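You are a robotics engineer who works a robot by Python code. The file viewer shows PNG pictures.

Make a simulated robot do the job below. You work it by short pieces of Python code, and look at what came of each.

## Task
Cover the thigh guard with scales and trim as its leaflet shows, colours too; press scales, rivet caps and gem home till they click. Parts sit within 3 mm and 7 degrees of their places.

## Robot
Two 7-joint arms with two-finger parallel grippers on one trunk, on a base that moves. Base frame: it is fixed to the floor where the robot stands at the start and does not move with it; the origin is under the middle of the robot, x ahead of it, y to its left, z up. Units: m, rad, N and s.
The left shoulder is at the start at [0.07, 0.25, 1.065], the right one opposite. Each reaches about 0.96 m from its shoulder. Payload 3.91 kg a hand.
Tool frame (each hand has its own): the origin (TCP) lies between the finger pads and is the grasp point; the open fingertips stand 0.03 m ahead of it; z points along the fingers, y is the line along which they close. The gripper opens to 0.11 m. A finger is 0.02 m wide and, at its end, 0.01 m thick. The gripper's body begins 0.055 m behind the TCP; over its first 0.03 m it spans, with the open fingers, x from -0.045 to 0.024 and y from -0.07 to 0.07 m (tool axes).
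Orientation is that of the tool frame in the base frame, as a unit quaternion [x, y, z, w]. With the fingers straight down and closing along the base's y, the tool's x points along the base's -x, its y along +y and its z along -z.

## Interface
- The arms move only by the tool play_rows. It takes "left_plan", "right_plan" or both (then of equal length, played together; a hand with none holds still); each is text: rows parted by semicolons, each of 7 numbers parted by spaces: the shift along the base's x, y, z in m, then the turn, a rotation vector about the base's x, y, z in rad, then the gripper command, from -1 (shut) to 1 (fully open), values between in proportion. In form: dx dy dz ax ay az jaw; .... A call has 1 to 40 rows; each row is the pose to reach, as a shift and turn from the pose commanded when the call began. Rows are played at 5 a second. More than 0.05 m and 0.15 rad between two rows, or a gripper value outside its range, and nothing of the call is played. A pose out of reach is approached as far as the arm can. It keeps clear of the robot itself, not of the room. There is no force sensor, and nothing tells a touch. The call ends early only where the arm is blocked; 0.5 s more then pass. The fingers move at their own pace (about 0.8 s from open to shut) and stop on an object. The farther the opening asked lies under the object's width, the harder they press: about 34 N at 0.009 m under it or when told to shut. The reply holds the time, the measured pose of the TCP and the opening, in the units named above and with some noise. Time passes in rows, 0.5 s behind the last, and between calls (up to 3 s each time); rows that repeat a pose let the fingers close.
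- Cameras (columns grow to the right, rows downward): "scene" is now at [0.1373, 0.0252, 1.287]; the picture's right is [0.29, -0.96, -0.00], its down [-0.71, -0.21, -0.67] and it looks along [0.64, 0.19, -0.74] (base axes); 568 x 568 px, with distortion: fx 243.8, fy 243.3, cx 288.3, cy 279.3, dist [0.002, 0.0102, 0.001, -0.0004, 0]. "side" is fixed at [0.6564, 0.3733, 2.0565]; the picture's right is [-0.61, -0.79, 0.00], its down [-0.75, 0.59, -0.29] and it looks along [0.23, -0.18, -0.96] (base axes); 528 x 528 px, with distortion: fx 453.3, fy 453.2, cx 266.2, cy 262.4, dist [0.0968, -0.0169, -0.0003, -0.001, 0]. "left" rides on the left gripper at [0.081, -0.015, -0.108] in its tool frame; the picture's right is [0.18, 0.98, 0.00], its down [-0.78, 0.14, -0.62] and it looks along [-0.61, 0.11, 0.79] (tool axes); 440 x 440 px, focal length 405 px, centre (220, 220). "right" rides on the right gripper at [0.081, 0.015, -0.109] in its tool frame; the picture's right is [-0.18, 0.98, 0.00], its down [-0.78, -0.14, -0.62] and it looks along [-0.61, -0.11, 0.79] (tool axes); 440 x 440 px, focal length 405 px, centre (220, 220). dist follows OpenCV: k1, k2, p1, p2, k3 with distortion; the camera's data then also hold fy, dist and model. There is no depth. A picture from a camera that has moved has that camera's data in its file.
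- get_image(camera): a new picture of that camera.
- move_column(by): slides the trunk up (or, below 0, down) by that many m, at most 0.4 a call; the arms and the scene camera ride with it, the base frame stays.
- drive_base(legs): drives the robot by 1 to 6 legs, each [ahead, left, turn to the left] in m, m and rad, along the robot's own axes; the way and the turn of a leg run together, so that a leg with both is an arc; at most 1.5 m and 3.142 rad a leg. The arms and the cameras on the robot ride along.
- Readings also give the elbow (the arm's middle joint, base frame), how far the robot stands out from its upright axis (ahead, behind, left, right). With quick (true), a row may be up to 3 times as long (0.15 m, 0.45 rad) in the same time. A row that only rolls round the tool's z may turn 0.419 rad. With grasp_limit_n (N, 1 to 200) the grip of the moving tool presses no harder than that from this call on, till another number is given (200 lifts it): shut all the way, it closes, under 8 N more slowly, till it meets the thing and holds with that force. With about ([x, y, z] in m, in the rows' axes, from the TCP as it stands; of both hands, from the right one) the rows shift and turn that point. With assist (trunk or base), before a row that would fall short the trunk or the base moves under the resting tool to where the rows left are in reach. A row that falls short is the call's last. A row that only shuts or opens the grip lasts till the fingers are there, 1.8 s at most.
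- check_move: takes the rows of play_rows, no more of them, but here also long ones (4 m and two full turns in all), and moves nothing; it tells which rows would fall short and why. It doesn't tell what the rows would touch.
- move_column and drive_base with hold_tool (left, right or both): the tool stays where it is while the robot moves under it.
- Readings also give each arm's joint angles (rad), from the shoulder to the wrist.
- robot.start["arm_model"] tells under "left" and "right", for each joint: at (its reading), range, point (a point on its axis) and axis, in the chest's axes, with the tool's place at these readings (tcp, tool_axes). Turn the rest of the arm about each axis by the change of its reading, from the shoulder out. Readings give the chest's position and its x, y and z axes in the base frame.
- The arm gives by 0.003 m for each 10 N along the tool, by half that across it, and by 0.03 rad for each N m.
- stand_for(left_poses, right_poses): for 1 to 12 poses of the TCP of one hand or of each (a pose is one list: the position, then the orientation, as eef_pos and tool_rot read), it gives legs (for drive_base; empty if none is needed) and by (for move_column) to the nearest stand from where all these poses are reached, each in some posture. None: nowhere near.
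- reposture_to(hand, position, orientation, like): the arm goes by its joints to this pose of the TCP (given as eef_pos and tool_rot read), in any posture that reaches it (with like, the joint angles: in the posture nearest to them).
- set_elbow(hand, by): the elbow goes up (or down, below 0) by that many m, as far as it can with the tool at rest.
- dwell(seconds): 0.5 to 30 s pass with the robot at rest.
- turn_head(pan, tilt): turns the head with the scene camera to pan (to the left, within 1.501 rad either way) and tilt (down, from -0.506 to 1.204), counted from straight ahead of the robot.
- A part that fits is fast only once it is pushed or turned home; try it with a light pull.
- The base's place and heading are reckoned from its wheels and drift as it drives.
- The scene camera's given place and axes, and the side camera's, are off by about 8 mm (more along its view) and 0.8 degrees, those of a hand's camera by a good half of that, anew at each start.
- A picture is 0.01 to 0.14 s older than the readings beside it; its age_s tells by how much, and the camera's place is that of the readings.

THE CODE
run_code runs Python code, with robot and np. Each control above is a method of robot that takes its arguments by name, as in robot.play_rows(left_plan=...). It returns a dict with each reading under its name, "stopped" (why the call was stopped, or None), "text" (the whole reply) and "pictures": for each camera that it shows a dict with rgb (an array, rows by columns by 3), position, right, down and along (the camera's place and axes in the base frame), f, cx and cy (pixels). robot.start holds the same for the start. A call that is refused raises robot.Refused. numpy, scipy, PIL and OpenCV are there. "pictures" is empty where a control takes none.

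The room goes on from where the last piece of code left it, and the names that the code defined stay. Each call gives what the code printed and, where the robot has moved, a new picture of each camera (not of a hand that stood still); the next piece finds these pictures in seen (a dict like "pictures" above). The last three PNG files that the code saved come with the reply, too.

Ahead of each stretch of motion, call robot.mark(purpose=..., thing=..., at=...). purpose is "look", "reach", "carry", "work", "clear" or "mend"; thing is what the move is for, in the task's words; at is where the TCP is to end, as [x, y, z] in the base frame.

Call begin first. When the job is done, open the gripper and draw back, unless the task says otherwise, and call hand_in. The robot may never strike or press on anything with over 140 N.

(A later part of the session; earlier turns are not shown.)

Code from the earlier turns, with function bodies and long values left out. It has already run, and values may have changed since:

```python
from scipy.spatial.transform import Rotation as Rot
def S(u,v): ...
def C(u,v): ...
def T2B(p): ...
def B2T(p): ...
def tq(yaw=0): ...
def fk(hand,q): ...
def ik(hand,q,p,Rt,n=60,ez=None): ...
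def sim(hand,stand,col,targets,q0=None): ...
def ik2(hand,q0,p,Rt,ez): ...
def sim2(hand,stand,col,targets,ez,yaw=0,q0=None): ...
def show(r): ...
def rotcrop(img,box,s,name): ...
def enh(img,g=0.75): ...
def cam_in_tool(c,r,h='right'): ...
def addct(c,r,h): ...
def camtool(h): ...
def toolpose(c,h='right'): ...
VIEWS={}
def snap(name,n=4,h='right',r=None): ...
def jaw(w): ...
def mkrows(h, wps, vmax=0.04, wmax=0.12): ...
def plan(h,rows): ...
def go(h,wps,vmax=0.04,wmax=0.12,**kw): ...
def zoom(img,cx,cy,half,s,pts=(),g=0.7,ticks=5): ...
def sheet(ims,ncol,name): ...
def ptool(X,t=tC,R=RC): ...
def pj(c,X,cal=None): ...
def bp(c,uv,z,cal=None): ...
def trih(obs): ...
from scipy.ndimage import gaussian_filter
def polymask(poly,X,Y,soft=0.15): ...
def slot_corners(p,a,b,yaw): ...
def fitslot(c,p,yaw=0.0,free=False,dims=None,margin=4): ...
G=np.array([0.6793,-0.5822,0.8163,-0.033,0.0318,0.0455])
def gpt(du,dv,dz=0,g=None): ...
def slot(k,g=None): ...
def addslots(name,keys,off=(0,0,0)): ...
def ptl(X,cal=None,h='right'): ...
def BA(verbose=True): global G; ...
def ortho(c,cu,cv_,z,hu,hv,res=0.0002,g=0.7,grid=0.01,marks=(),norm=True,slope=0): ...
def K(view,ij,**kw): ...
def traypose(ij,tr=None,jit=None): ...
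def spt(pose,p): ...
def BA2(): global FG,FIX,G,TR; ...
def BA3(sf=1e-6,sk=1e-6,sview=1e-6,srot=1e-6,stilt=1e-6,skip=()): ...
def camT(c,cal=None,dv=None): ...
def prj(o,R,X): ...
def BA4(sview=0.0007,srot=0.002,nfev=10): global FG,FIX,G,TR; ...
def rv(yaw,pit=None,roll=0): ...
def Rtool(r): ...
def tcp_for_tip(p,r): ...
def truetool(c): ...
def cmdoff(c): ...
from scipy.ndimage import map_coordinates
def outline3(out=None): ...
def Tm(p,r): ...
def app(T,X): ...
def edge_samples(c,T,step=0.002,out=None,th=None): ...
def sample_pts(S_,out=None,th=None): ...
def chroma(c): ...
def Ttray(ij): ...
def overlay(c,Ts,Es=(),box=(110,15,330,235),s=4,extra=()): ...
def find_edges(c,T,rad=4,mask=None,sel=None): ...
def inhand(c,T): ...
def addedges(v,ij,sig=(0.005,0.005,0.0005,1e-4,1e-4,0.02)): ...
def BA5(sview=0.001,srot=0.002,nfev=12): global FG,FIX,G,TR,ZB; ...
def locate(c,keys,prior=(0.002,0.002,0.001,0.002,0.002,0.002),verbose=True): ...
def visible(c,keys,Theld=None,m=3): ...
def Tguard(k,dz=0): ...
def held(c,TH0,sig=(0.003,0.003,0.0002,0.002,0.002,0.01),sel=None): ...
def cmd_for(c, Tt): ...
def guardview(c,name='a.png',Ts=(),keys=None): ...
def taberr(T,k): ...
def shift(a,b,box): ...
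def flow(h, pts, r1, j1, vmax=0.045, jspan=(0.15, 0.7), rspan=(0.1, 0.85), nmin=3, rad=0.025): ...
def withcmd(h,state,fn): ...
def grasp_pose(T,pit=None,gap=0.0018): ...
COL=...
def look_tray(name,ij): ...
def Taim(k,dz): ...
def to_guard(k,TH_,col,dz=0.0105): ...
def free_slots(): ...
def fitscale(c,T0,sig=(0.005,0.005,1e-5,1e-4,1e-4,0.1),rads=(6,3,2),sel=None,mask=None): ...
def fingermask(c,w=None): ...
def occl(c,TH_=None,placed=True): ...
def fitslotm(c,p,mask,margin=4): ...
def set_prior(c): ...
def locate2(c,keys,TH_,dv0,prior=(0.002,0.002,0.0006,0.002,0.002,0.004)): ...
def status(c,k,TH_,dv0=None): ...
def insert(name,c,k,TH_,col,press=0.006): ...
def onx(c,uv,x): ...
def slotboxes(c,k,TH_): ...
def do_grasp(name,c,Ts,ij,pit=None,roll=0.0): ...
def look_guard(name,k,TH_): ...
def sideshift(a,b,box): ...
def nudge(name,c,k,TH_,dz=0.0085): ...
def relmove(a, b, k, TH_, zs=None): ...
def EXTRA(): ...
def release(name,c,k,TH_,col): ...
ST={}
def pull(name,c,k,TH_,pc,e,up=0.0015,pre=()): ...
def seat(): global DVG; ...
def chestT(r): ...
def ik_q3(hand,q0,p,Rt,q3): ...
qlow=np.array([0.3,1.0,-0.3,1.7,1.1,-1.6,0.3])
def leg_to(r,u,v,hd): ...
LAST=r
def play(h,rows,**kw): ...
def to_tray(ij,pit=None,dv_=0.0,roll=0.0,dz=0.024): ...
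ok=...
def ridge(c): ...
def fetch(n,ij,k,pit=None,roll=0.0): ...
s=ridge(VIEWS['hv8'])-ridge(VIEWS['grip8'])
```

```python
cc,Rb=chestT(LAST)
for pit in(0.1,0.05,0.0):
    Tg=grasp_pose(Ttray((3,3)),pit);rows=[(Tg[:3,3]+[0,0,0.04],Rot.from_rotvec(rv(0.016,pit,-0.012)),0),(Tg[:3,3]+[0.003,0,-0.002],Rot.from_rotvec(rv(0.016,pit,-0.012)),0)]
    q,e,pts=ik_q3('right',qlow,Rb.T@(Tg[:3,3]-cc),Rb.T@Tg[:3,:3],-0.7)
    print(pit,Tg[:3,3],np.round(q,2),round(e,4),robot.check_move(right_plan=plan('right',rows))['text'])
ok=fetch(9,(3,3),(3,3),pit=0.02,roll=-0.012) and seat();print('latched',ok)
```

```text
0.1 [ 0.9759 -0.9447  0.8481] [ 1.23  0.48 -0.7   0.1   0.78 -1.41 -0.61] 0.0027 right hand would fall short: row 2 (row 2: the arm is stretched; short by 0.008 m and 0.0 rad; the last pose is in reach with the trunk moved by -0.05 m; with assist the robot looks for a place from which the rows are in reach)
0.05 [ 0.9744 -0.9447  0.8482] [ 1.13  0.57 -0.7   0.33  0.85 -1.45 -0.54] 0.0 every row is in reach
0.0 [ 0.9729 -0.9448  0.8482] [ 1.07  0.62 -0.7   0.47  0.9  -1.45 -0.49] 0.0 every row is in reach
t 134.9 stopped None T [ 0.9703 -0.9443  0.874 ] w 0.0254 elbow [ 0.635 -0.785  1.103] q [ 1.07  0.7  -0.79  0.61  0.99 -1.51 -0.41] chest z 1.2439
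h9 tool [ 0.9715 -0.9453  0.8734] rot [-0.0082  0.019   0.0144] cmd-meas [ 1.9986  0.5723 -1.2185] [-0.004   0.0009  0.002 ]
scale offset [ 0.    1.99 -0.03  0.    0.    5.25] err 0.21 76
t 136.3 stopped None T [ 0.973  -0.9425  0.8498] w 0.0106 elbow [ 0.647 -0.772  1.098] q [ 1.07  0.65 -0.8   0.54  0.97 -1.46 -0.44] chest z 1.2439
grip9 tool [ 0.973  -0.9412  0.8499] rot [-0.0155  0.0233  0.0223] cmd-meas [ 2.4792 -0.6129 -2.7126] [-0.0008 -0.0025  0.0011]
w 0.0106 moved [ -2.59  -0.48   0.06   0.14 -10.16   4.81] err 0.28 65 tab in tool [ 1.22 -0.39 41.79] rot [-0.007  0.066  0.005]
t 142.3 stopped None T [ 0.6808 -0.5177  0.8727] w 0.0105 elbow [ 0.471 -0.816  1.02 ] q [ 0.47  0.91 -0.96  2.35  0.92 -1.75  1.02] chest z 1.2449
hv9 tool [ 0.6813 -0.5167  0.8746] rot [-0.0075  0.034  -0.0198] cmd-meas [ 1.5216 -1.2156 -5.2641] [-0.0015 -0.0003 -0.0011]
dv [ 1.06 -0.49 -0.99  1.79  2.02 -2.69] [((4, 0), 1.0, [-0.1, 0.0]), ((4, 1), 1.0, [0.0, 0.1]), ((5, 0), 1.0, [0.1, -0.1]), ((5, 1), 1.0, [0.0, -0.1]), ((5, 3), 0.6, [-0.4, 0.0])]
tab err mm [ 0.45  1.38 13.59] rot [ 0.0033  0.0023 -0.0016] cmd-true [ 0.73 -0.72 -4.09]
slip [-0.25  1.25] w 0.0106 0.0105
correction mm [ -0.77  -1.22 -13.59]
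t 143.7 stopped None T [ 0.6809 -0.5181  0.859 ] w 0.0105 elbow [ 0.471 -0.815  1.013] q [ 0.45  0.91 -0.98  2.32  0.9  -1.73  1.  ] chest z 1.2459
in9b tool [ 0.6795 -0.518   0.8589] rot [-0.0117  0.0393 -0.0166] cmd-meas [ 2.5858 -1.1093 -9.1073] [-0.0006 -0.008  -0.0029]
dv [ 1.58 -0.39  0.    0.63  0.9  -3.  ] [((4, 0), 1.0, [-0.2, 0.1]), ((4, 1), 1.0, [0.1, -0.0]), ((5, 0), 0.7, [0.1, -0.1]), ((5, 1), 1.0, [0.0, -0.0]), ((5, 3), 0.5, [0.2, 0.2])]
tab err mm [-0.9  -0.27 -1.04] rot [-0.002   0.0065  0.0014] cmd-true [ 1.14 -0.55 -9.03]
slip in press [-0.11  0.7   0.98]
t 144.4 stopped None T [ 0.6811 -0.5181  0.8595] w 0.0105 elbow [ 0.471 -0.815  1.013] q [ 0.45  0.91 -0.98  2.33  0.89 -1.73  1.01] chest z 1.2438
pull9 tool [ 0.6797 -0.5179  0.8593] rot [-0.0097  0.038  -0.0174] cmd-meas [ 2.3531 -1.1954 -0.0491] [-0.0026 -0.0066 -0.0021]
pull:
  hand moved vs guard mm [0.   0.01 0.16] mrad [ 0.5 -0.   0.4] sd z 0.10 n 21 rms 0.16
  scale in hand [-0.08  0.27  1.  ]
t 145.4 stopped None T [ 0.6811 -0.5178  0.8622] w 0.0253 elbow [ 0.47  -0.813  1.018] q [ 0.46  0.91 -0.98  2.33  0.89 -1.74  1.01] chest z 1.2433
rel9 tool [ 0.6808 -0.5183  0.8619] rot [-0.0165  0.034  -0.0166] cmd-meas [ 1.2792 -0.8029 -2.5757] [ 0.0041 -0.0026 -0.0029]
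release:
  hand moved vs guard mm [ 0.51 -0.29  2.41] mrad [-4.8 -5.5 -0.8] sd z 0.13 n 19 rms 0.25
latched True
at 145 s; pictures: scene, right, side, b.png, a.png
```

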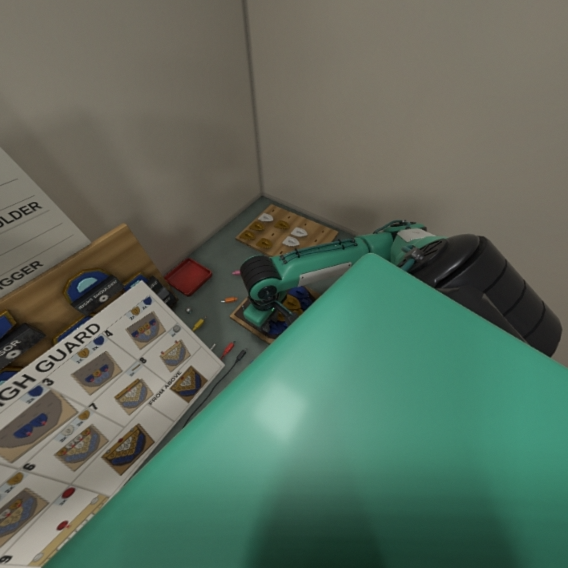

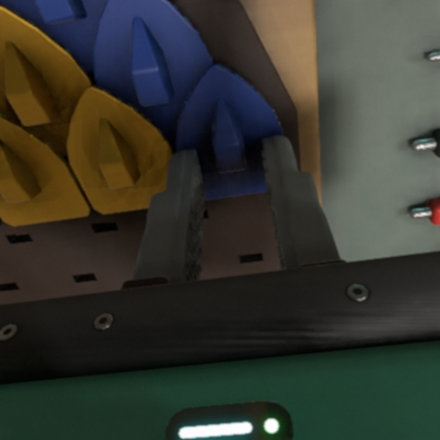

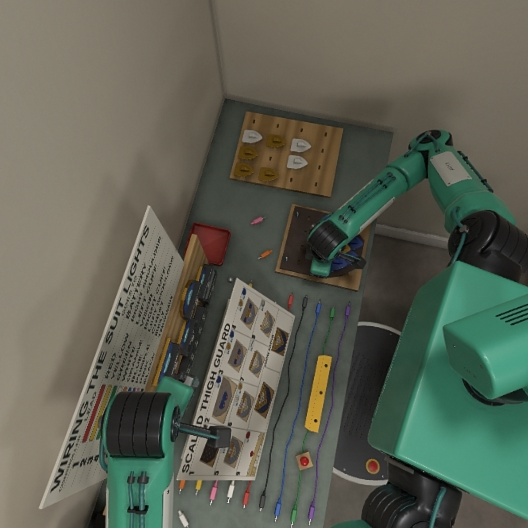

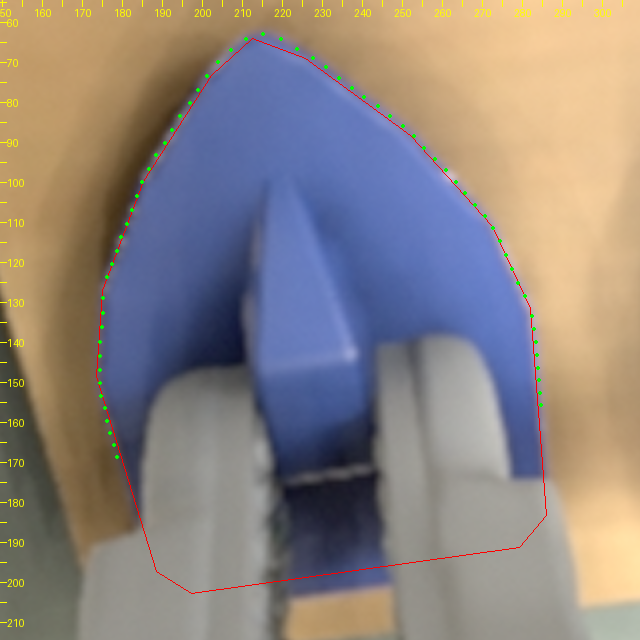

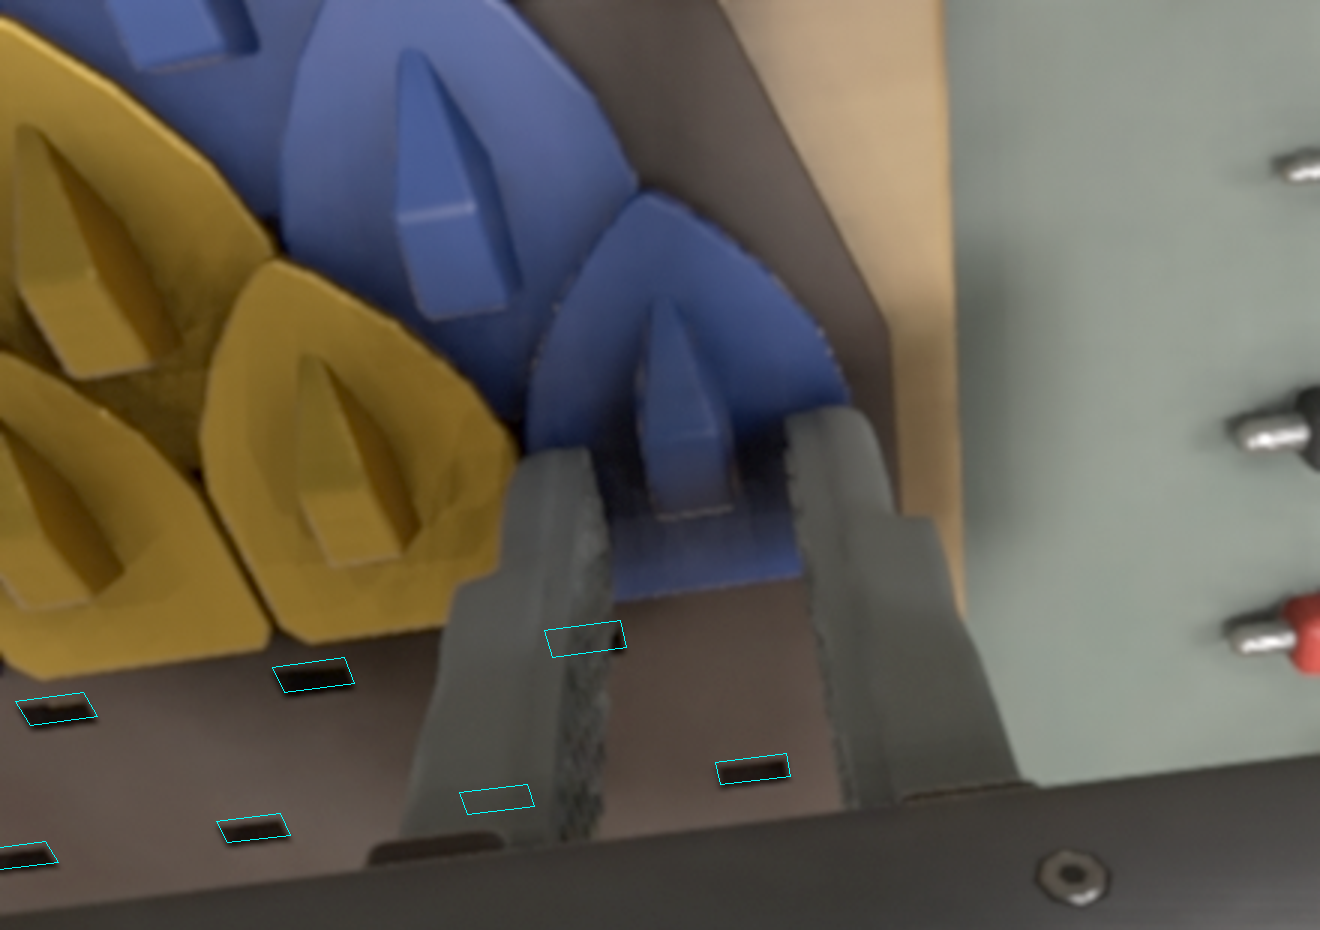

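```python
ok=fetch(10,(2,0),(4,0)) and seat();print('latched',ok)
if ok:
    ok=fetch(11,(1,1),(4,1)) and seat();print('latched',ok)
```

```text
t 149.0 stopped None T [ 0.8934 -0.7705  0.8723] w 0.0253 elbow [ 0.543 -0.826  1.068] q [ 0.8   0.89 -0.85  1.44  1.13 -1.67  0.18] chest z 1.2437
h10 tool [ 0.8938 -0.7721  0.8735] rot [0.003  0.0993 0.014 ] cmd-meas [ 2.6946  1.0444 -1.4346] [-0.0038  0.0007  0.0023]
scale offset [-0.98 -1.28 -0.03 -0.    0.    2.41] err 0.24 73
t 150.4 stopped None T [ 0.8959 -0.7716  0.85  ] w 0.0104 elbow [ 0.546 -0.815  1.062] q [ 0.78  0.87 -0.86  1.4   1.1  -1.64  0.16] chest z 1.2437
grip10 tool [ 0.8968 -0.7711  0.8484] rot [-0.0045  0.1002  0.018 ] cmd-meas [ 1.4231 -0.1656 -1.3298] [-0.0001  0.0005 -0.0004]
w 0.0104 moved [-0.16 -0.41 -0.23  0.07 -1.84 -1.71] err 0.24 67 tab in tool [-0.13 -0.38 40.72] rot [-0.002 -0.003  0.014]
t 153.4 stopped None T [ 0.7131 -0.6327  0.8703] w 0.0104 elbow [ 0.437 -0.858  1.081] q [ 0.47  1.11 -0.84  2.15  1.12 -1.62  0.7 ] chest z 1.2451
hv10 tool [ 0.7126 -0.6331  0.871 ] rot [ 0.0018  0.0999 -0.006 ] cmd-meas [ 1.7254 -0.8901 -2.8406] [-0.0048  0.0022 -0.0066]
dv [ 0.67 -0.83 -0.14 -0.17  0.75 -4.68] [((4, 1), 1.0, [0.0, 0.1]), ((4, 2), 0.4, [0.5, 0.0]), ((5, 2), 1.0, [-0.1, -0.1])]
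tab err mm [ 0.16  0.41 12.14] rot [ 0.005  -0.0014  0.0017] cmd-true [ 1.2   0.3  -2.65]
slip [0.25 2.  ] w 0.0104 0.0104
correction mm [ -0.3   -0.2  -12.15]
t 154.9 stopped None T [ 0.7128 -0.634   0.8585] w 0.0104 elbow [ 0.437 -0.852  1.08 ] q [ 0.46  1.1  -0.86  2.13  1.1  -1.61  0.7 ] chest z 1.2461
in10b tool [ 0.7123 -0.6331  0.8589] rot [-0.0047  0.1121 -0.0137] cmd-meas [ 1.7458 -1.1022 -8.8458] [-0.0032 -0.0085 -0.0009]
dv [ 1.05 -1.01 -0.42 -0.53  1.22 -4.05] [((4, 1), 1.0, [0.0, 0.1]), ((5, 2), 1.0, [-0.0, -0.1])]
tab err mm [-0.38 -0.04 -0.26] rot [-0.0024  0.0112 -0.0051] cmd-true [ 0.89  0.27 -8.35]
slip in press [0.08 0.09 0.99]
t 155.8 stopped None T [ 0.7111 -0.6338  0.8593] w 0.0104 elbow [ 0.431 -0.857  1.077] q [ 0.46  1.1  -0.86  2.14  1.1  -1.61  0.71] chest z 1.245
pull10 tool [ 0.7123 -0.6346  0.8591] rot [-0.007   0.106  -0.0174] cmd-meas [ 1.7224  0.3485 -0.2659] [-0.0009 -0.0024  0.0028]
pull:
  hand moved vs guard mm [ 0.02 -0.01  0.05] mrad [-1.7 -4.9  1.4] sd z 0.04 n 22 rms 0.07
  scale in hand [-0.01  0.02  1.  ]
t 156.5 stopped None T [ 0.7129 -0.6353  0.8609] w 0.0257 elbow [ 0.435 -0.855  1.081] q [ 0.46  1.1  -0.85  2.14  1.1  -1.61  0.71] chest z 1.2452
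rel10 tool [ 0.713  -0.6343  0.8625] rot [-0.0072  0.108  -0.0145] cmd-meas [ 1.0724  0.075  -3.6023] [-0.0007 -0.0045 -0.    ]
release:
  hand moved vs guard mm [0.24 0.26 3.19] mrad [ 0.9 -2.5  0.1] sd z 0.08 n 15 rms 0.26
latched True
t 159.1 stopped None T [ 0.82   -0.8291  0.8739] w 0.0257 elbow [ 0.47  -0.86   1.101] q [ 0.67  1.09 -0.8   1.55  1.21 -1.6   0.13] chest z 1.244
h11 tool [ 0.8192 -0.8293  0.8728] rot [-0.0005  0.1032  0.0108] cmd-meas [ 1.4934 -1.6438 -0.7253] [-0.0003 -0.0032  0.0055]
scale offset [-0.73  0.24 -0.   -0.    0.    5.86] err 0.15 74
t 160.4 stopped None T [ 0.8227 -0.8322  0.8487] w 0.0107 elbow [ 0.47  -0.854  1.091] q [ 0.65  1.07 -0.81  1.51  1.2  -1.55  0.09] chest z 1.244
grip11 tool [ 0.821  -0.8314  0.8489] rot [0.003  0.1    0.0293] cmd-meas [ 0.4414 -0.884  -1.8916] [-0.0045 -0.0032  0.0003]
w 0.0107 moved [ 0.03 -0.44  0.42  0.01 -6.59  9.46] err 0.26 67 tab in tool [-0.58 -0.44 40.57] rot [ 0.007 -0.007  0.006]
t 163.8 stopped None T [ 0.7143 -0.587   0.87  ] w 0.0106 elbow [ 0.457 -0.843  1.056] q [ 0.5   1.02 -0.89  2.19  1.08 -1.68  0.82] chest z 1.2459
hv11 tool [ 0.714  -0.5884  0.8708] rot [ 0.003   0.1066 -0.0156] cmd-meas [ 0.8597  0.194  -2.7545] [ 0.0026 -0.0002 -0.0057]
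dv [ 0.48  0.31 -0.54  0.73  0.45 -0.94] [((4, 2), 1.0, [-0.1, -0.1]), ((5, 0), 1.0, [0.1, -0.0]), ((5, 3), 1.0, [0.0, 0.1])]
tab err mm [ 0.82  0.57 11.67] rot [-0.0016  0.0006  0.0049] cmd-true [ 0.44 -0.14 -2.17]
slip [0.   0.25] w 0.0107 0.0106
correction mm [ -1.06  -0.64 -11.67]
t 165.0 stopped None T [ 0.7134 -0.5869  0.8592] w 0.0106 elbow [ 0.457 -0.838  1.057] q [ 0.49  1.01 -0.9   2.17  1.06 -1.66  0.81] chest z 1.2473
in11b tool [ 0.7119 -0.5886  0.8587] rot [ 0.0034  0.1087 -0.0254] cmd-meas [ 1.9276 -0.1821 -8.2881] [ 0.004  -0.0029 -0.0007]
dv [ 1.58  0.04 -0.28 -0.03 -0.04  0.41] [((4, 2), 1.0, [0.1, -0.0]), ((5, 0), 1.0, [-0.0, 0.1]), ((5, 3), 1.0, [-0.1, 0.0])]
tab err mm [-0.19  0.01 -0.15] rot [-0.0024  0.0022 -0.0035] cmd-true [ 0.34 -0.25 -8.02]
slip in press [-0.02  0.5   1.  ]
t 165.6 stopped None T [ 0.7133 -0.5869  0.8592] w 0.0107 elbow [ 0.456 -0.838  1.053] q [ 0.48  1.01 -0.9   2.17  1.06 -1.66  0.82] chest z 1.2461
pull11 tool [ 0.7117 -0.5886  0.8587] rot [ 0.0056  0.1092 -0.0248] cmd-meas [ 2.0607 -0.2033  0.1855] [ 0.0018 -0.0033 -0.0013]
pull:
  hand moved vs guard mm [ 0.01 -0.01 -0.01] mrad [1.6 1.1 0.1] sd z 0.02 n 34 rms 0.10
  scale in hand [0.05 0.08 1.  ]
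t 166.4 stopped None T [ 0.7107 -0.5887  0.8602] w 0.0253 elbow [ 0.452 -0.843  1.056] q [ 0.48  1.02 -0.9   2.18  1.06 -1.66  0.82] chest z 1.2468
rel11 tool [ 0.7111 -0.5887  0.8596] rot [ 0.0094  0.1023 -0.0246] cmd-meas [ 2.6947 -0.1429 -0.742 ] [-0.002   0.0035 -0.0015]
release:
  hand moved vs guard mm [-0.48  0.5   1.2 ] mrad [ 6.4 -7.5 -1.8] sd z 0.03 n 34 rms 0.36
latched True
at 166 s; pictures: scene, right, side, b.png, a.png
```

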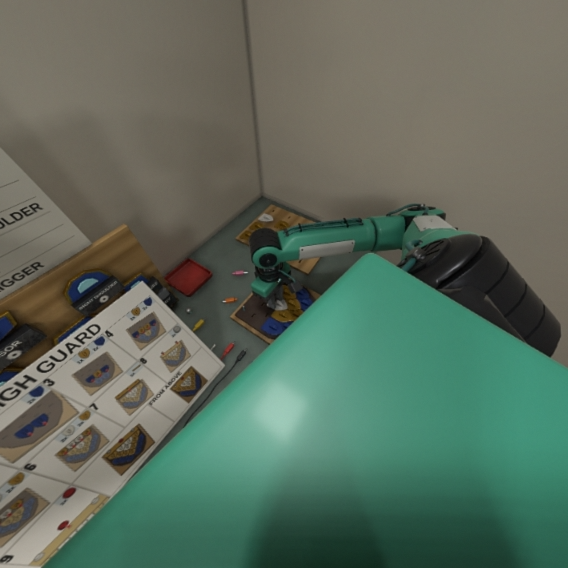

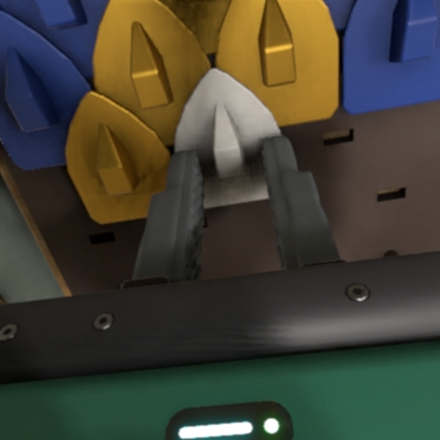

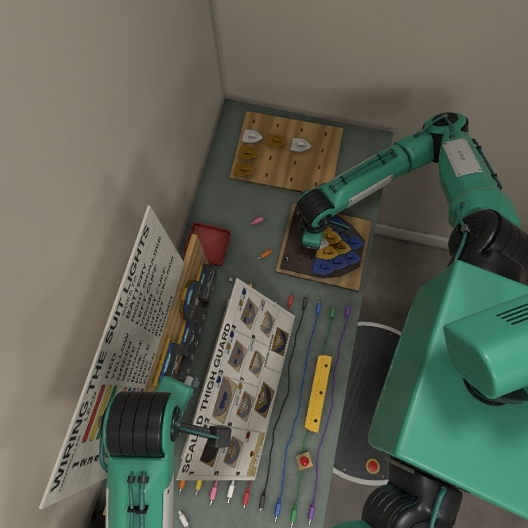

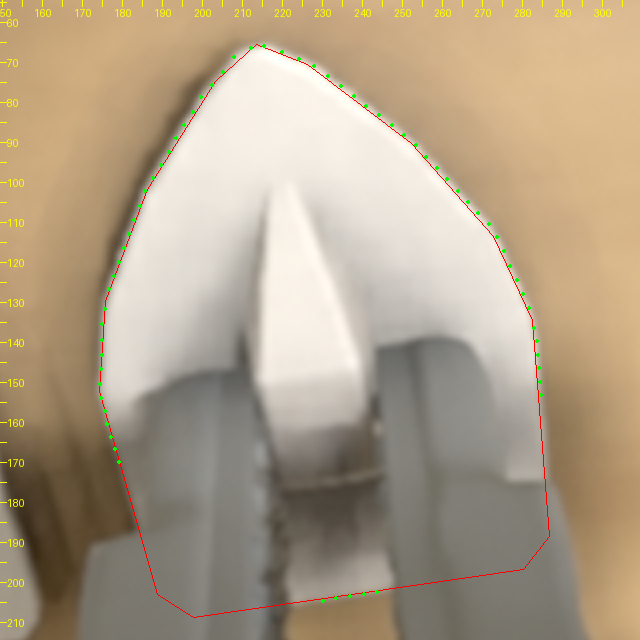

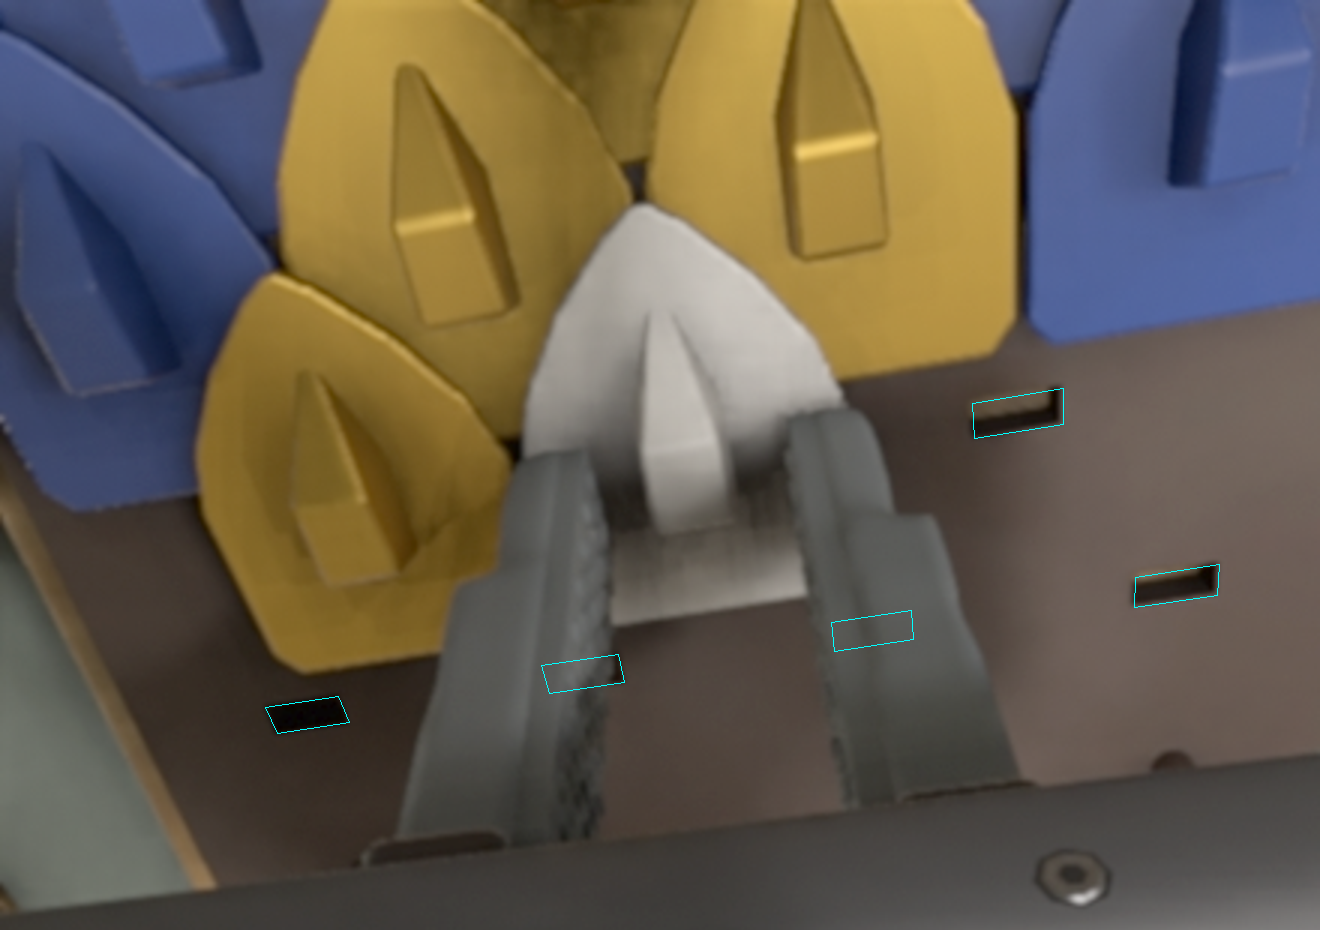

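```python
ok=fetch(12,(2,2),(4,2)) and seat();print('latched',ok)
if ok:
    ok=fetch(13,(3,0),(5,0)) and seat();print('latched',ok)
```

```text
t 170.8 stopped None T [ 0.8966 -0.8877  0.875 ] w 0.0253 elbow [ 0.547 -0.831  1.087] q [ 0.86  0.91 -0.81  1.14  1.12 -1.63 -0.11] chest z 1.2469
h12 tool [ 0.8964 -0.8887  0.8753] rot [0.0022 0.1007 0.0111] cmd-meas [ 1.7654  0.8741 -3.2652] [-0.0031 -0.0007  0.0052]
scale offset [  0.49  -0.82  -0.03  -0.     0.   -12.23] err 0.31 74
t 172.3 stopped None T [ 0.8995 -0.8874  0.8487] w 0.0107 elbow [ 0.554 -0.825  1.08 ] q [ 0.84  0.88 -0.82  1.09  1.1  -1.59 -0.14] chest z 1.2469
grip12 tool [ 0.8998 -0.8874  0.8475] rot [-0.002   0.1027  0.0179] cmd-meas [ 0.6952 -0.4409 -0.4191] [-0.0015 -0.0034 -0.0021]
w 0.0107 moved [-1.9  -0.54 -0.34  0.23  2.29  8.62] err 0.31 69 tab in tool [ 1.41 -0.49 40.09] rot [ 0.    -0.001  0.008]
t 177.0 stopped None T [ 0.7162 -0.5411  0.8698] w 0.0107 elbow [ 0.488 -0.815  1.027] q [ 0.53  0.9  -0.94  2.21  1.03 -1.76  0.92] chest z 1.2454
hv12 tool [ 0.7163 -0.5416  0.8704] rot [-0.0015  0.0998 -0.0185] cmd-meas [ 1.0437 -0.1645 -2.9761] [0.001  0.0006 0.    ]
dv [ 1.3  -0.04 -0.1  -0.05  0.12  0.53] [((5, 0), 1.0, [0.0, 0.1]), ((5, 1), 1.0, [-0.0, -0.1])]
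tab err mm [ 1.56  0.64 12.37] rot [-0.0011 -0.0005  0.0005] cmd-true [-0.25 -0.16 -2.87]
slip [0.25 2.  ] w 0.0107 0.0107
correction mm [ -1.75  -0.66 -12.37]
t 178.3 stopped None T [ 0.7146 -0.5425  0.8594] w 0.0106 elbow [ 0.482 -0.817  1.026] q [ 0.52  0.9  -0.95  2.19  1.01 -1.74  0.9 ] chest z 1.2462
in12b tool [ 0.7133 -0.5412  0.859 ] rot [-0.0014  0.106  -0.0174] cmd-meas [  2.2173  -1.1815 -10.0191] [ 0.002  -0.0051 -0.0016]
dv [ 1.59 -1.1  -0.25 -0.29  0.24  3.46] [((5, 0), 1.0, [0.1, 0.1]), ((5, 1), 1.0, [-0.1, -0.1])]
tab err mm [-1.31  0.05  0.92] rot [-0.0012  0.0058  0.0046] cmd-true [ 0.62 -0.3  -9.76]
slip in press [ 0.05 -0.03  1.  ]
t 179.1 stopped None T [ 0.7143 -0.5429  0.8607] w 0.0106 elbow [ 0.481 -0.819  1.024] q [ 0.52  0.91 -0.95  2.2   1.01 -1.74  0.91] chest z 1.2447
pull12 tool [ 0.7146 -0.5435  0.8608] rot [-0.001   0.1039 -0.0197] cmd-meas [ 0.9356  1.1153 -1.5053] [ 0.0017 -0.003   0.0008]
pull:
  hand moved vs guard mm [ 0.09 -0.04 -0.02] mrad [1.2 8.1 1.7] sd z 0.06 n 28 rms 0.20
  scale in hand [0.09 0.08 1.  ]
t 179.8 stopped None T [ 0.7139 -0.5438  0.8621] w 0.0254 elbow [ 0.484 -0.817  1.026] q [ 0.52  0.9  -0.95  2.2   1.02 -1.74  0.91] chest z 1.2449
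rel12 tool [ 0.7137 -0.5432  0.8615] rot [-0.0014  0.1059 -0.0188] cmd-meas [ 1.8288  0.8077 -2.1752] [ 0.0021 -0.005  -0.0002]
release:
  hand moved vs guard mm [-0.41 -0.1   2.78] mrad [-1.8 -8.6  0.6] sd z 0.07 n 31 rms 0.94
latched True
t 183.2 stopped None T [ 0.9726 -0.7712  0.8737] w 0.0254 elbow [ 0.619 -0.785  1.073] q [ 0.96  0.7  -0.91  1.12  1.07 -1.68  0.07] chest z 1.2436
h13 tool [ 0.9726 -0.7711  0.8728] rot [-0.0001  0.1047  0.0146] cmd-meas [ 0.4485  1.1551 -0.7367] [-0.0007 -0.0047  0.0017]
scale offset [-1.4  -0.1  -0.03  0.    0.   -5.29] err 0.39 77
t 184.5 stopped None T [ 0.9717 -0.7701  0.8492] w 0.0107 elbow [ 0.616 -0.779  1.068] q [ 0.93  0.69 -0.91  1.1   1.06 -1.62  0.06] chest z 1.2436
grip13 tool [ 0.9718 -0.7697  0.8497] rot [-0.0015  0.0952  0.0155] cmd-meas [ 0.2257  0.7245 -2.6589] [ 0.0002  0.0001 -0.0028]
w 0.0107 moved [  0.14  -0.55   0.17  -0.07 -20.29  -1.86] err 0.26 66 tab in tool [-1.47 -0.55 41.45] rot [ 0.    -0.016  0.016]
t 187.5 stopped None T [ 0.7446 -0.6577  0.871 ] w 0.0107 elbow [ 0.449 -0.854  1.079] q [ 0.54  1.09 -0.86  2.04  1.16 -1.63  0.62] chest z 1.2453
hv13 tool [ 0.7436 -0.6557  0.8709] rot [ 0.0019  0.1138 -0.0084] cmd-meas [ 1.7513 -1.9073 -1.8708] [-0.0019  0.0017 -0.0023]
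dv [ 1.52 -0.37  0.21  0.26 -0.17  1.62] [((5, 1), 1.0, [-0.0, 0.0]), ((5, 2), 0.6, [0.1, -0.0])]
tab err mm [ 1.14  2.29 11.58] rot [ 0.0023 -0.0018  0.0038] cmd-true [ 0.2  -1.69 -2.09]
slip [0.25 1.75] w 0.0107 0.0107
correction mm [ -1.3   -2.19 -11.59]
t 188.7 stopped None T [ 0.7423 -0.6593  0.8596] w 0.0107 elbow [ 0.446 -0.852  1.079] q [ 0.52  1.09 -0.87  2.02  1.14 -1.61  0.61] chest z 1.2459
in13b tool [ 0.7421 -0.6592  0.8589] rot [ 0.0018  0.1215 -0.0153] cmd-meas [ 1.9416 -0.6021 -7.5516] [-0.0039 -0.0041  0.0007]
dv [ 1.61  0.46  0.23  0.4  -0.2   1.83] [((5, 1), 1.0, [0.0, 0.0])]
tab err mm [-0.54 -0.36 -0.28] rot [ 0.0018  0.0058 -0.0029] cmd-true [ 0.29 -1.24 -7.79]
slip in press [ 0.05 -0.06  1.  ]
t 189.6 stopped None T [ 0.7415 -0.6596  0.8608] w 0.0107 elbow [ 0.448 -0.853  1.082] q [ 0.53  1.09 -0.86  2.03  1.14 -1.62  0.62] chest z 1.2456
pull13 tool [ 0.7434 -0.6599  0.8614] rot [-0.0015  0.1203 -0.0187] cmd-meas [ 0.6663  0.1141 -1.6855] [-0.0006 -0.003   0.0042]
pull:
  hand moved vs guard mm [0.04 0.01 0.19] mrad [-3.3  9.9  2.6] sd z 0.10 n 15 rms 0.19
  scale in hand [0.08 0.02 1.  ]
t 190.3 stopped None T [ 0.7415 -0.6618  0.8605] w 0.0254 elbow [ 0.447 -0.855  1.079] q [ 0.53  1.09 -0.86  2.03  1.14 -1.61  0.62] chest z 1.2458
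rel13 tool [ 0.7428 -0.6606  0.8623] rot [-0.0047  0.1163 -0.0144] cmd-meas [ 1.2797  0.7835 -2.5866] [ 0.0026  0.001  -0.0002]
release:
  hand moved vs guard mm [-0.08 -1.22  3.45] mrad [-8.7 -4.5  3. ] sd z 0.22 n 13 rms 0.48
latched True
at 190 s; pictures: scene, right, side, b.png, a.png
```

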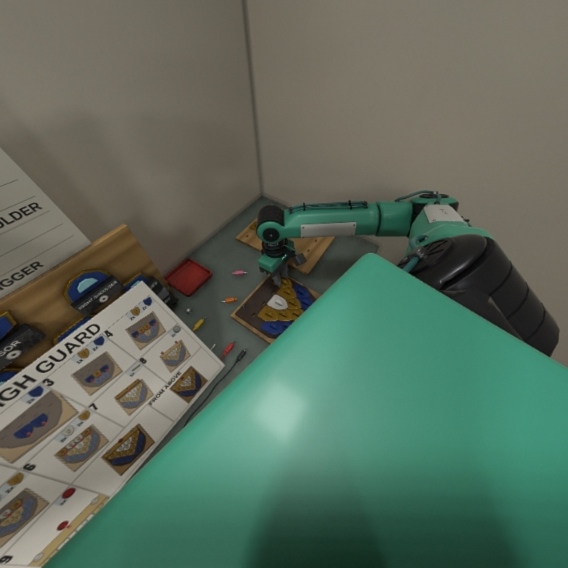

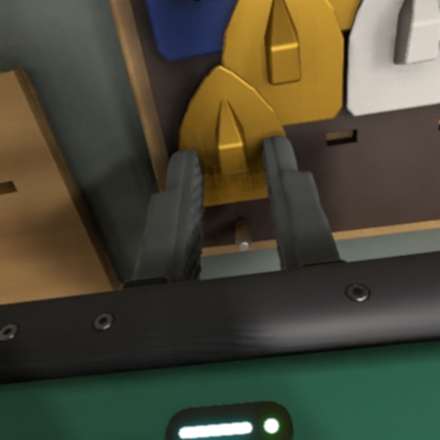

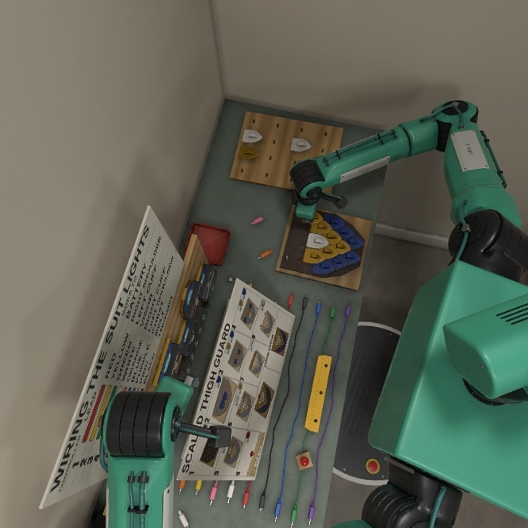

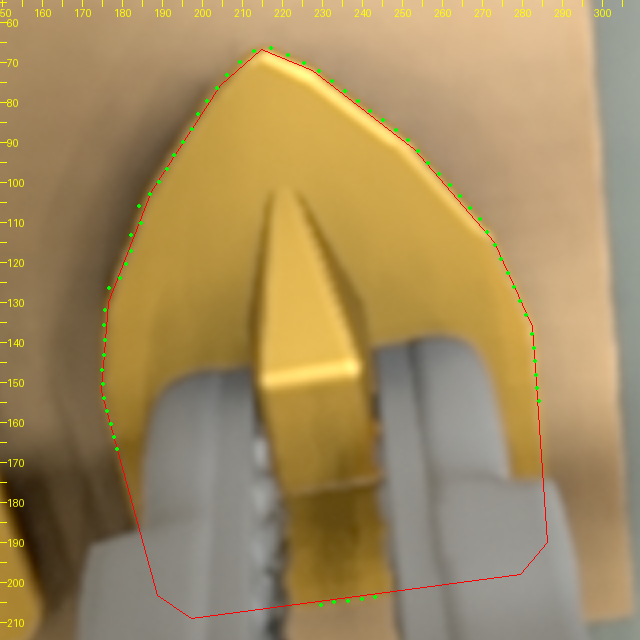

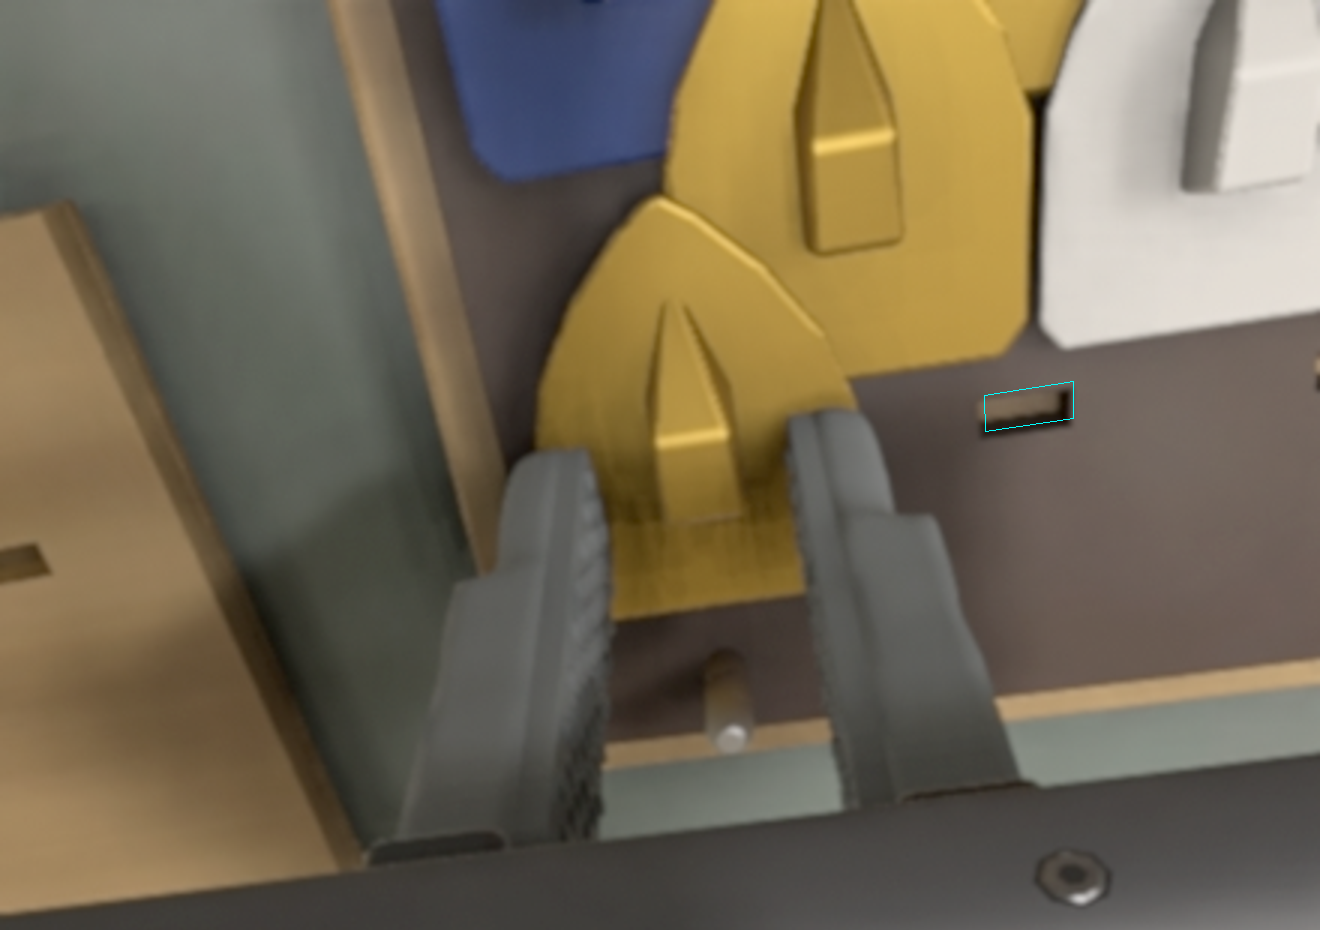

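```python
ok=fetch(14,(1,2),(5,1)) and seat();print('latched',ok)
if ok:
    ok=fetch(15,(3,2),(5,2),pit=0.07) and seat();print('latched',ok)
```

```text
t 193.4 stopped None T [ 0.8197 -0.8881  0.875 ] w 0.0254 elbow [ 0.467 -0.86   1.106] q [ 0.68  1.1  -0.77  1.41  1.22 -1.58 -0.03] chest z 1.2458
h14 tool [ 0.8189 -0.888   0.8737] rot [0.0011 0.1013 0.0165] cmd-meas [ 2.7627 -0.9225 -1.6564] [-0.0019 -0.0013 -0.0002]
scale offset [-0.28 -1.36  0.01 -0.    0.    7.19] err 0.17 73
t 194.8 stopped None T [ 0.8214 -0.889   0.8506] w 0.0107 elbow [ 0.474 -0.858  1.097] q [ 0.66  1.08 -0.78  1.37  1.2  -1.54 -0.06] chest z 1.2458
grip14 tool [ 0.8233 -0.8894  0.849 ] rot [-0.003   0.0968  0.0249] cmd-meas [ 0.783  -1.7672 -1.9324] [ 0.      0.0019 -0.0029]
w 0.0107 moved [ 2.19 -0.31  0.13  0.12  7.91  4.2 ] err 0.18 67 tab in tool [-1.6  -0.29 40.83] rot [0.    0.011 0.008]
t 198.3 stopped None T [ 0.7442 -0.6099  0.8707] w 0.0106 elbow [ 0.469 -0.841  1.056] q [ 0.55  1.01 -0.88  2.1   1.1  -1.68  0.74] chest z 1.2433
hv14 tool [ 0.7431 -0.6104  0.8705] rot [-0.0012  0.0924 -0.0227] cmd-meas [ 1.7793 -1.2801 -2.0705] [ 0.0001 -0.0035  0.0041]
dv [ 1.83  1.49  0.43  0.54 -0.39  4.07] [((5, 2), 1.0, [-0.1, 0.1]), ((5, 3), 0.7, [0.4, -0.3])]
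tab err mm [ 1.25  3.67 12.03] rot [ 0.0002  0.0031 -0.    ] cmd-true [-0.14 -3.14 -2.52]
slip [0.   0.25] w 0.0107 0.0106
nudge [-1.64 -3.64 -3.52]
t 198.9 stopped None T [ 0.7417 -0.6141  0.8668] w 0.0106 elbow [ 0.467 -0.84   1.058] q [ 0.54  1.02 -0.87  2.1   1.1  -1.66  0.74] chest z 1.2433
hv14b tool [ 0.7422 -0.6141  0.8679] rot [ 0.0009  0.0908 -0.0224] cmd-meas [ 0.9703 -1.239  -2.9591] [-0.0022 -0.005   0.0037]
dv [ 1.43  0.72  0.4   0.39 -0.3   3.91] [((5, 2), 1.0, [-0.0, -0.0])]
tab err mm [ 0.14 -0.74  9.36] rot [0.0022 0.0016 0.0001] cmd-true [-0.54 -2.3  -3.37]
correction mm [-0.4   0.84 -9.35]
t 200.2 stopped None T [ 0.7414 -0.6139  0.8595] w 0.0106 elbow [ 0.465 -0.841  1.059] q [ 0.53  1.01 -0.88  2.09  1.07 -1.65  0.73] chest z 1.2437
in14b tool [ 0.7428 -0.6144  0.8588] rot [-0.0065  0.0851 -0.02  ] cmd-meas [-0.0108 -0.1016 -9.2461] [ 0.003  -0.0008  0.0011]
dv [ 0.31  1.9   0.37  0.58 -0.1   4.42] [((5, 2), 1.0, [0.0, -0.0])]
tab err mm [-0.19 -0.11  0.24] rot [-0.0048 -0.004   0.0033] cmd-true [-0.38 -2.41 -9.62]
slip in press [0.12 0.3  1.  ]
t 200.7 stopped None T [ 0.7414 -0.6136  0.8596] w 0.0106 elbow [ 0.463 -0.84   1.053] q [ 0.53  1.01 -0.88  2.1   1.07 -1.66  0.74] chest z 1.2429
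pull14 tool [ 0.7428 -0.6142  0.8588] rot [-0.0062  0.0855 -0.02  ] cmd-meas [-0.0081 -0.2232  0.9029] [ 0.0027 -0.0012  0.0011]
pull:
  hand moved vs guard mm [0.04 0.08 0.02] mrad [ 0.5  0.5 -0.1] sd z 0.03 n 29 rms 0.15
  scale in hand [0.16 0.08 1.  ]
t 201.5 stopped None T [ 0.7422 -0.6126  0.8608] w 0.0256 elbow [ 0.464 -0.842  1.055] q [ 0.53  1.01 -0.88  2.1   1.08 -1.65  0.74] chest z 1.2433
rel14 tool [ 0.7425 -0.6125  0.8615] rot [-0.0012  0.0824 -0.0214] cmd-meas [ 0.2812 -1.9515 -1.8382] [-0.0023  0.0019  0.0026]
release:
  hand moved vs guard mm [0.32 0.71 1.39] mrad [ 3.8 -3.6 -0.2] sd z 0.03 n 27 rms 0.28
latched True
t 205.3 stopped None T [ 0.9723 -0.887   0.8738] w 0.0256 elbow [ 0.626 -0.79   1.097] q [ 1.03  0.72 -0.87  0.81  1.05 -1.58 -0.24] chest z 1.2444
h15 tool [ 0.9717 -0.887   0.8751] rot [0.0018 0.07   0.0163] cmd-meas [ 2.3445  0.5548 -2.9252] [-0.0024  0.     -0.    ]
scale offset [-1.37  1.61  0.04 -0.   -0.   10.47] err 0.41 77
t 207.2 stopped None T [ 0.9759 -0.8858  0.8495] w 0.0109 elbow [ 0.633 -0.78   1.088] q [ 1.02  0.69 -0.87  0.76  1.03 -1.54 -0.26] chest z 1.2444
grip15 tool [ 0.9766 -0.8837  0.8504] rot [-0.004   0.0692  0.0241] cmd-meas [-1.6009 -0.5838 -3.2107] [0.0007 0.0008 0.0026]
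w 0.0109 moved [ 2.19 -0.46  0.53 -0.19 -6.96  1.06] err 0.46 69 tab in tool [ 0.47 -0.43 41.85] rot [-0.001  0.023  0.006]
t 211.3 stopped None T [ 0.745  -0.5652  0.8725] w 0.0109 elbow [ 0.491 -0.821  1.036] q [ 0.56  0.91 -0.91  2.14  1.04 -1.74  0.84] chest z 1.2445
hv15 tool [ 0.7447 -0.5648  0.8716] rot [-0.0052  0.078  -0.0201] cmd-meas [ 2.5653 -0.544  -2.2666] [ 0.0031 -0.0018 -0.0006]
dv [ 1.71  0.84  0.03  0.   -0.16  2.79] [((5, 3), 1.0, [0.0, 0.0])]
tab err mm [ 0.39  1.96 11.81] rot [-0.003   0.0016  0.0035] cmd-true [ 0.8  -1.6  -2.31]
slip [0.5  0.25] w 0.0109 0.0109
correction mm [ -0.7   -2.1  -11.81]
t 212.6 stopped None T [ 0.7448 -0.5677  0.8602] w 0.0109 elbow [ 0.486 -0.822  1.035] q [ 0.54  0.92 -0.92  2.12  1.02 -1.7   0.83] chest z 1.2451
in15b tool [ 0.7445 -0.567   0.859 ] rot [ 0.0004  0.0743 -0.026 ] cmd-meas [ 2.0622 -0.4232 -7.4739] [0.0005 0.0004 0.0019]
dv [ 1.3   0.79  0.01 -0.01 -0.08  2.83] [((5, 3), 1.0, [-0.0, -0.0])]
tab err mm [-0.03 -0.06 -0.83] rot [ 0.0024 -0.0021 -0.0025] cmd-true [ 0.72 -1.42 -7.49]
slip in press [-0.04  0.31  1.  ]
t 213.3 stopped None T [ 0.7472 -0.5674  0.8585] w 0.0109 elbow [ 0.488 -0.818  1.031] q [ 0.55  0.91 -0.92  2.12  1.02 -1.7   0.83] chest z 1.2447
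pull15 tool [ 0.7474 -0.5666  0.8597] rot [ 0.0005  0.0752 -0.0265] cmd-meas [-0.8979 -0.8378 -0.2019] [ 0.0005 -0.0006  0.0024]
pull:
  hand moved vs guard mm [-0.01 -0.01 -0.04] mrad [0.1 1.1 0.7] sd z 0.03 n 30 rms 0.16
  scale in hand [0.01 0.04 1.  ]
t 214.1 stopped None T [ 0.7477 -0.566   0.8625] w 0.0255 elbow [ 0.491 -0.82   1.033] q [ 0.55  0.91 -0.92  2.12  1.03 -1.71  0.83] chest z 1.245
rel15 tool [ 0.7474 -0.5671  0.8619] rot [ 0.0015  0.0742 -0.0251] cmd-meas [-0.8258 -0.3401 -2.3611] [-0.0006  0.0004  0.001 ]
release:
  hand moved vs guard mm [0.35 0.52 2.5 ] mrad [-1.4 -1.1  0.2] sd z 0.05 n 27 rms 0.78
latched True
at 214 s; pictures: scene, right, side, b.png, a.png
```

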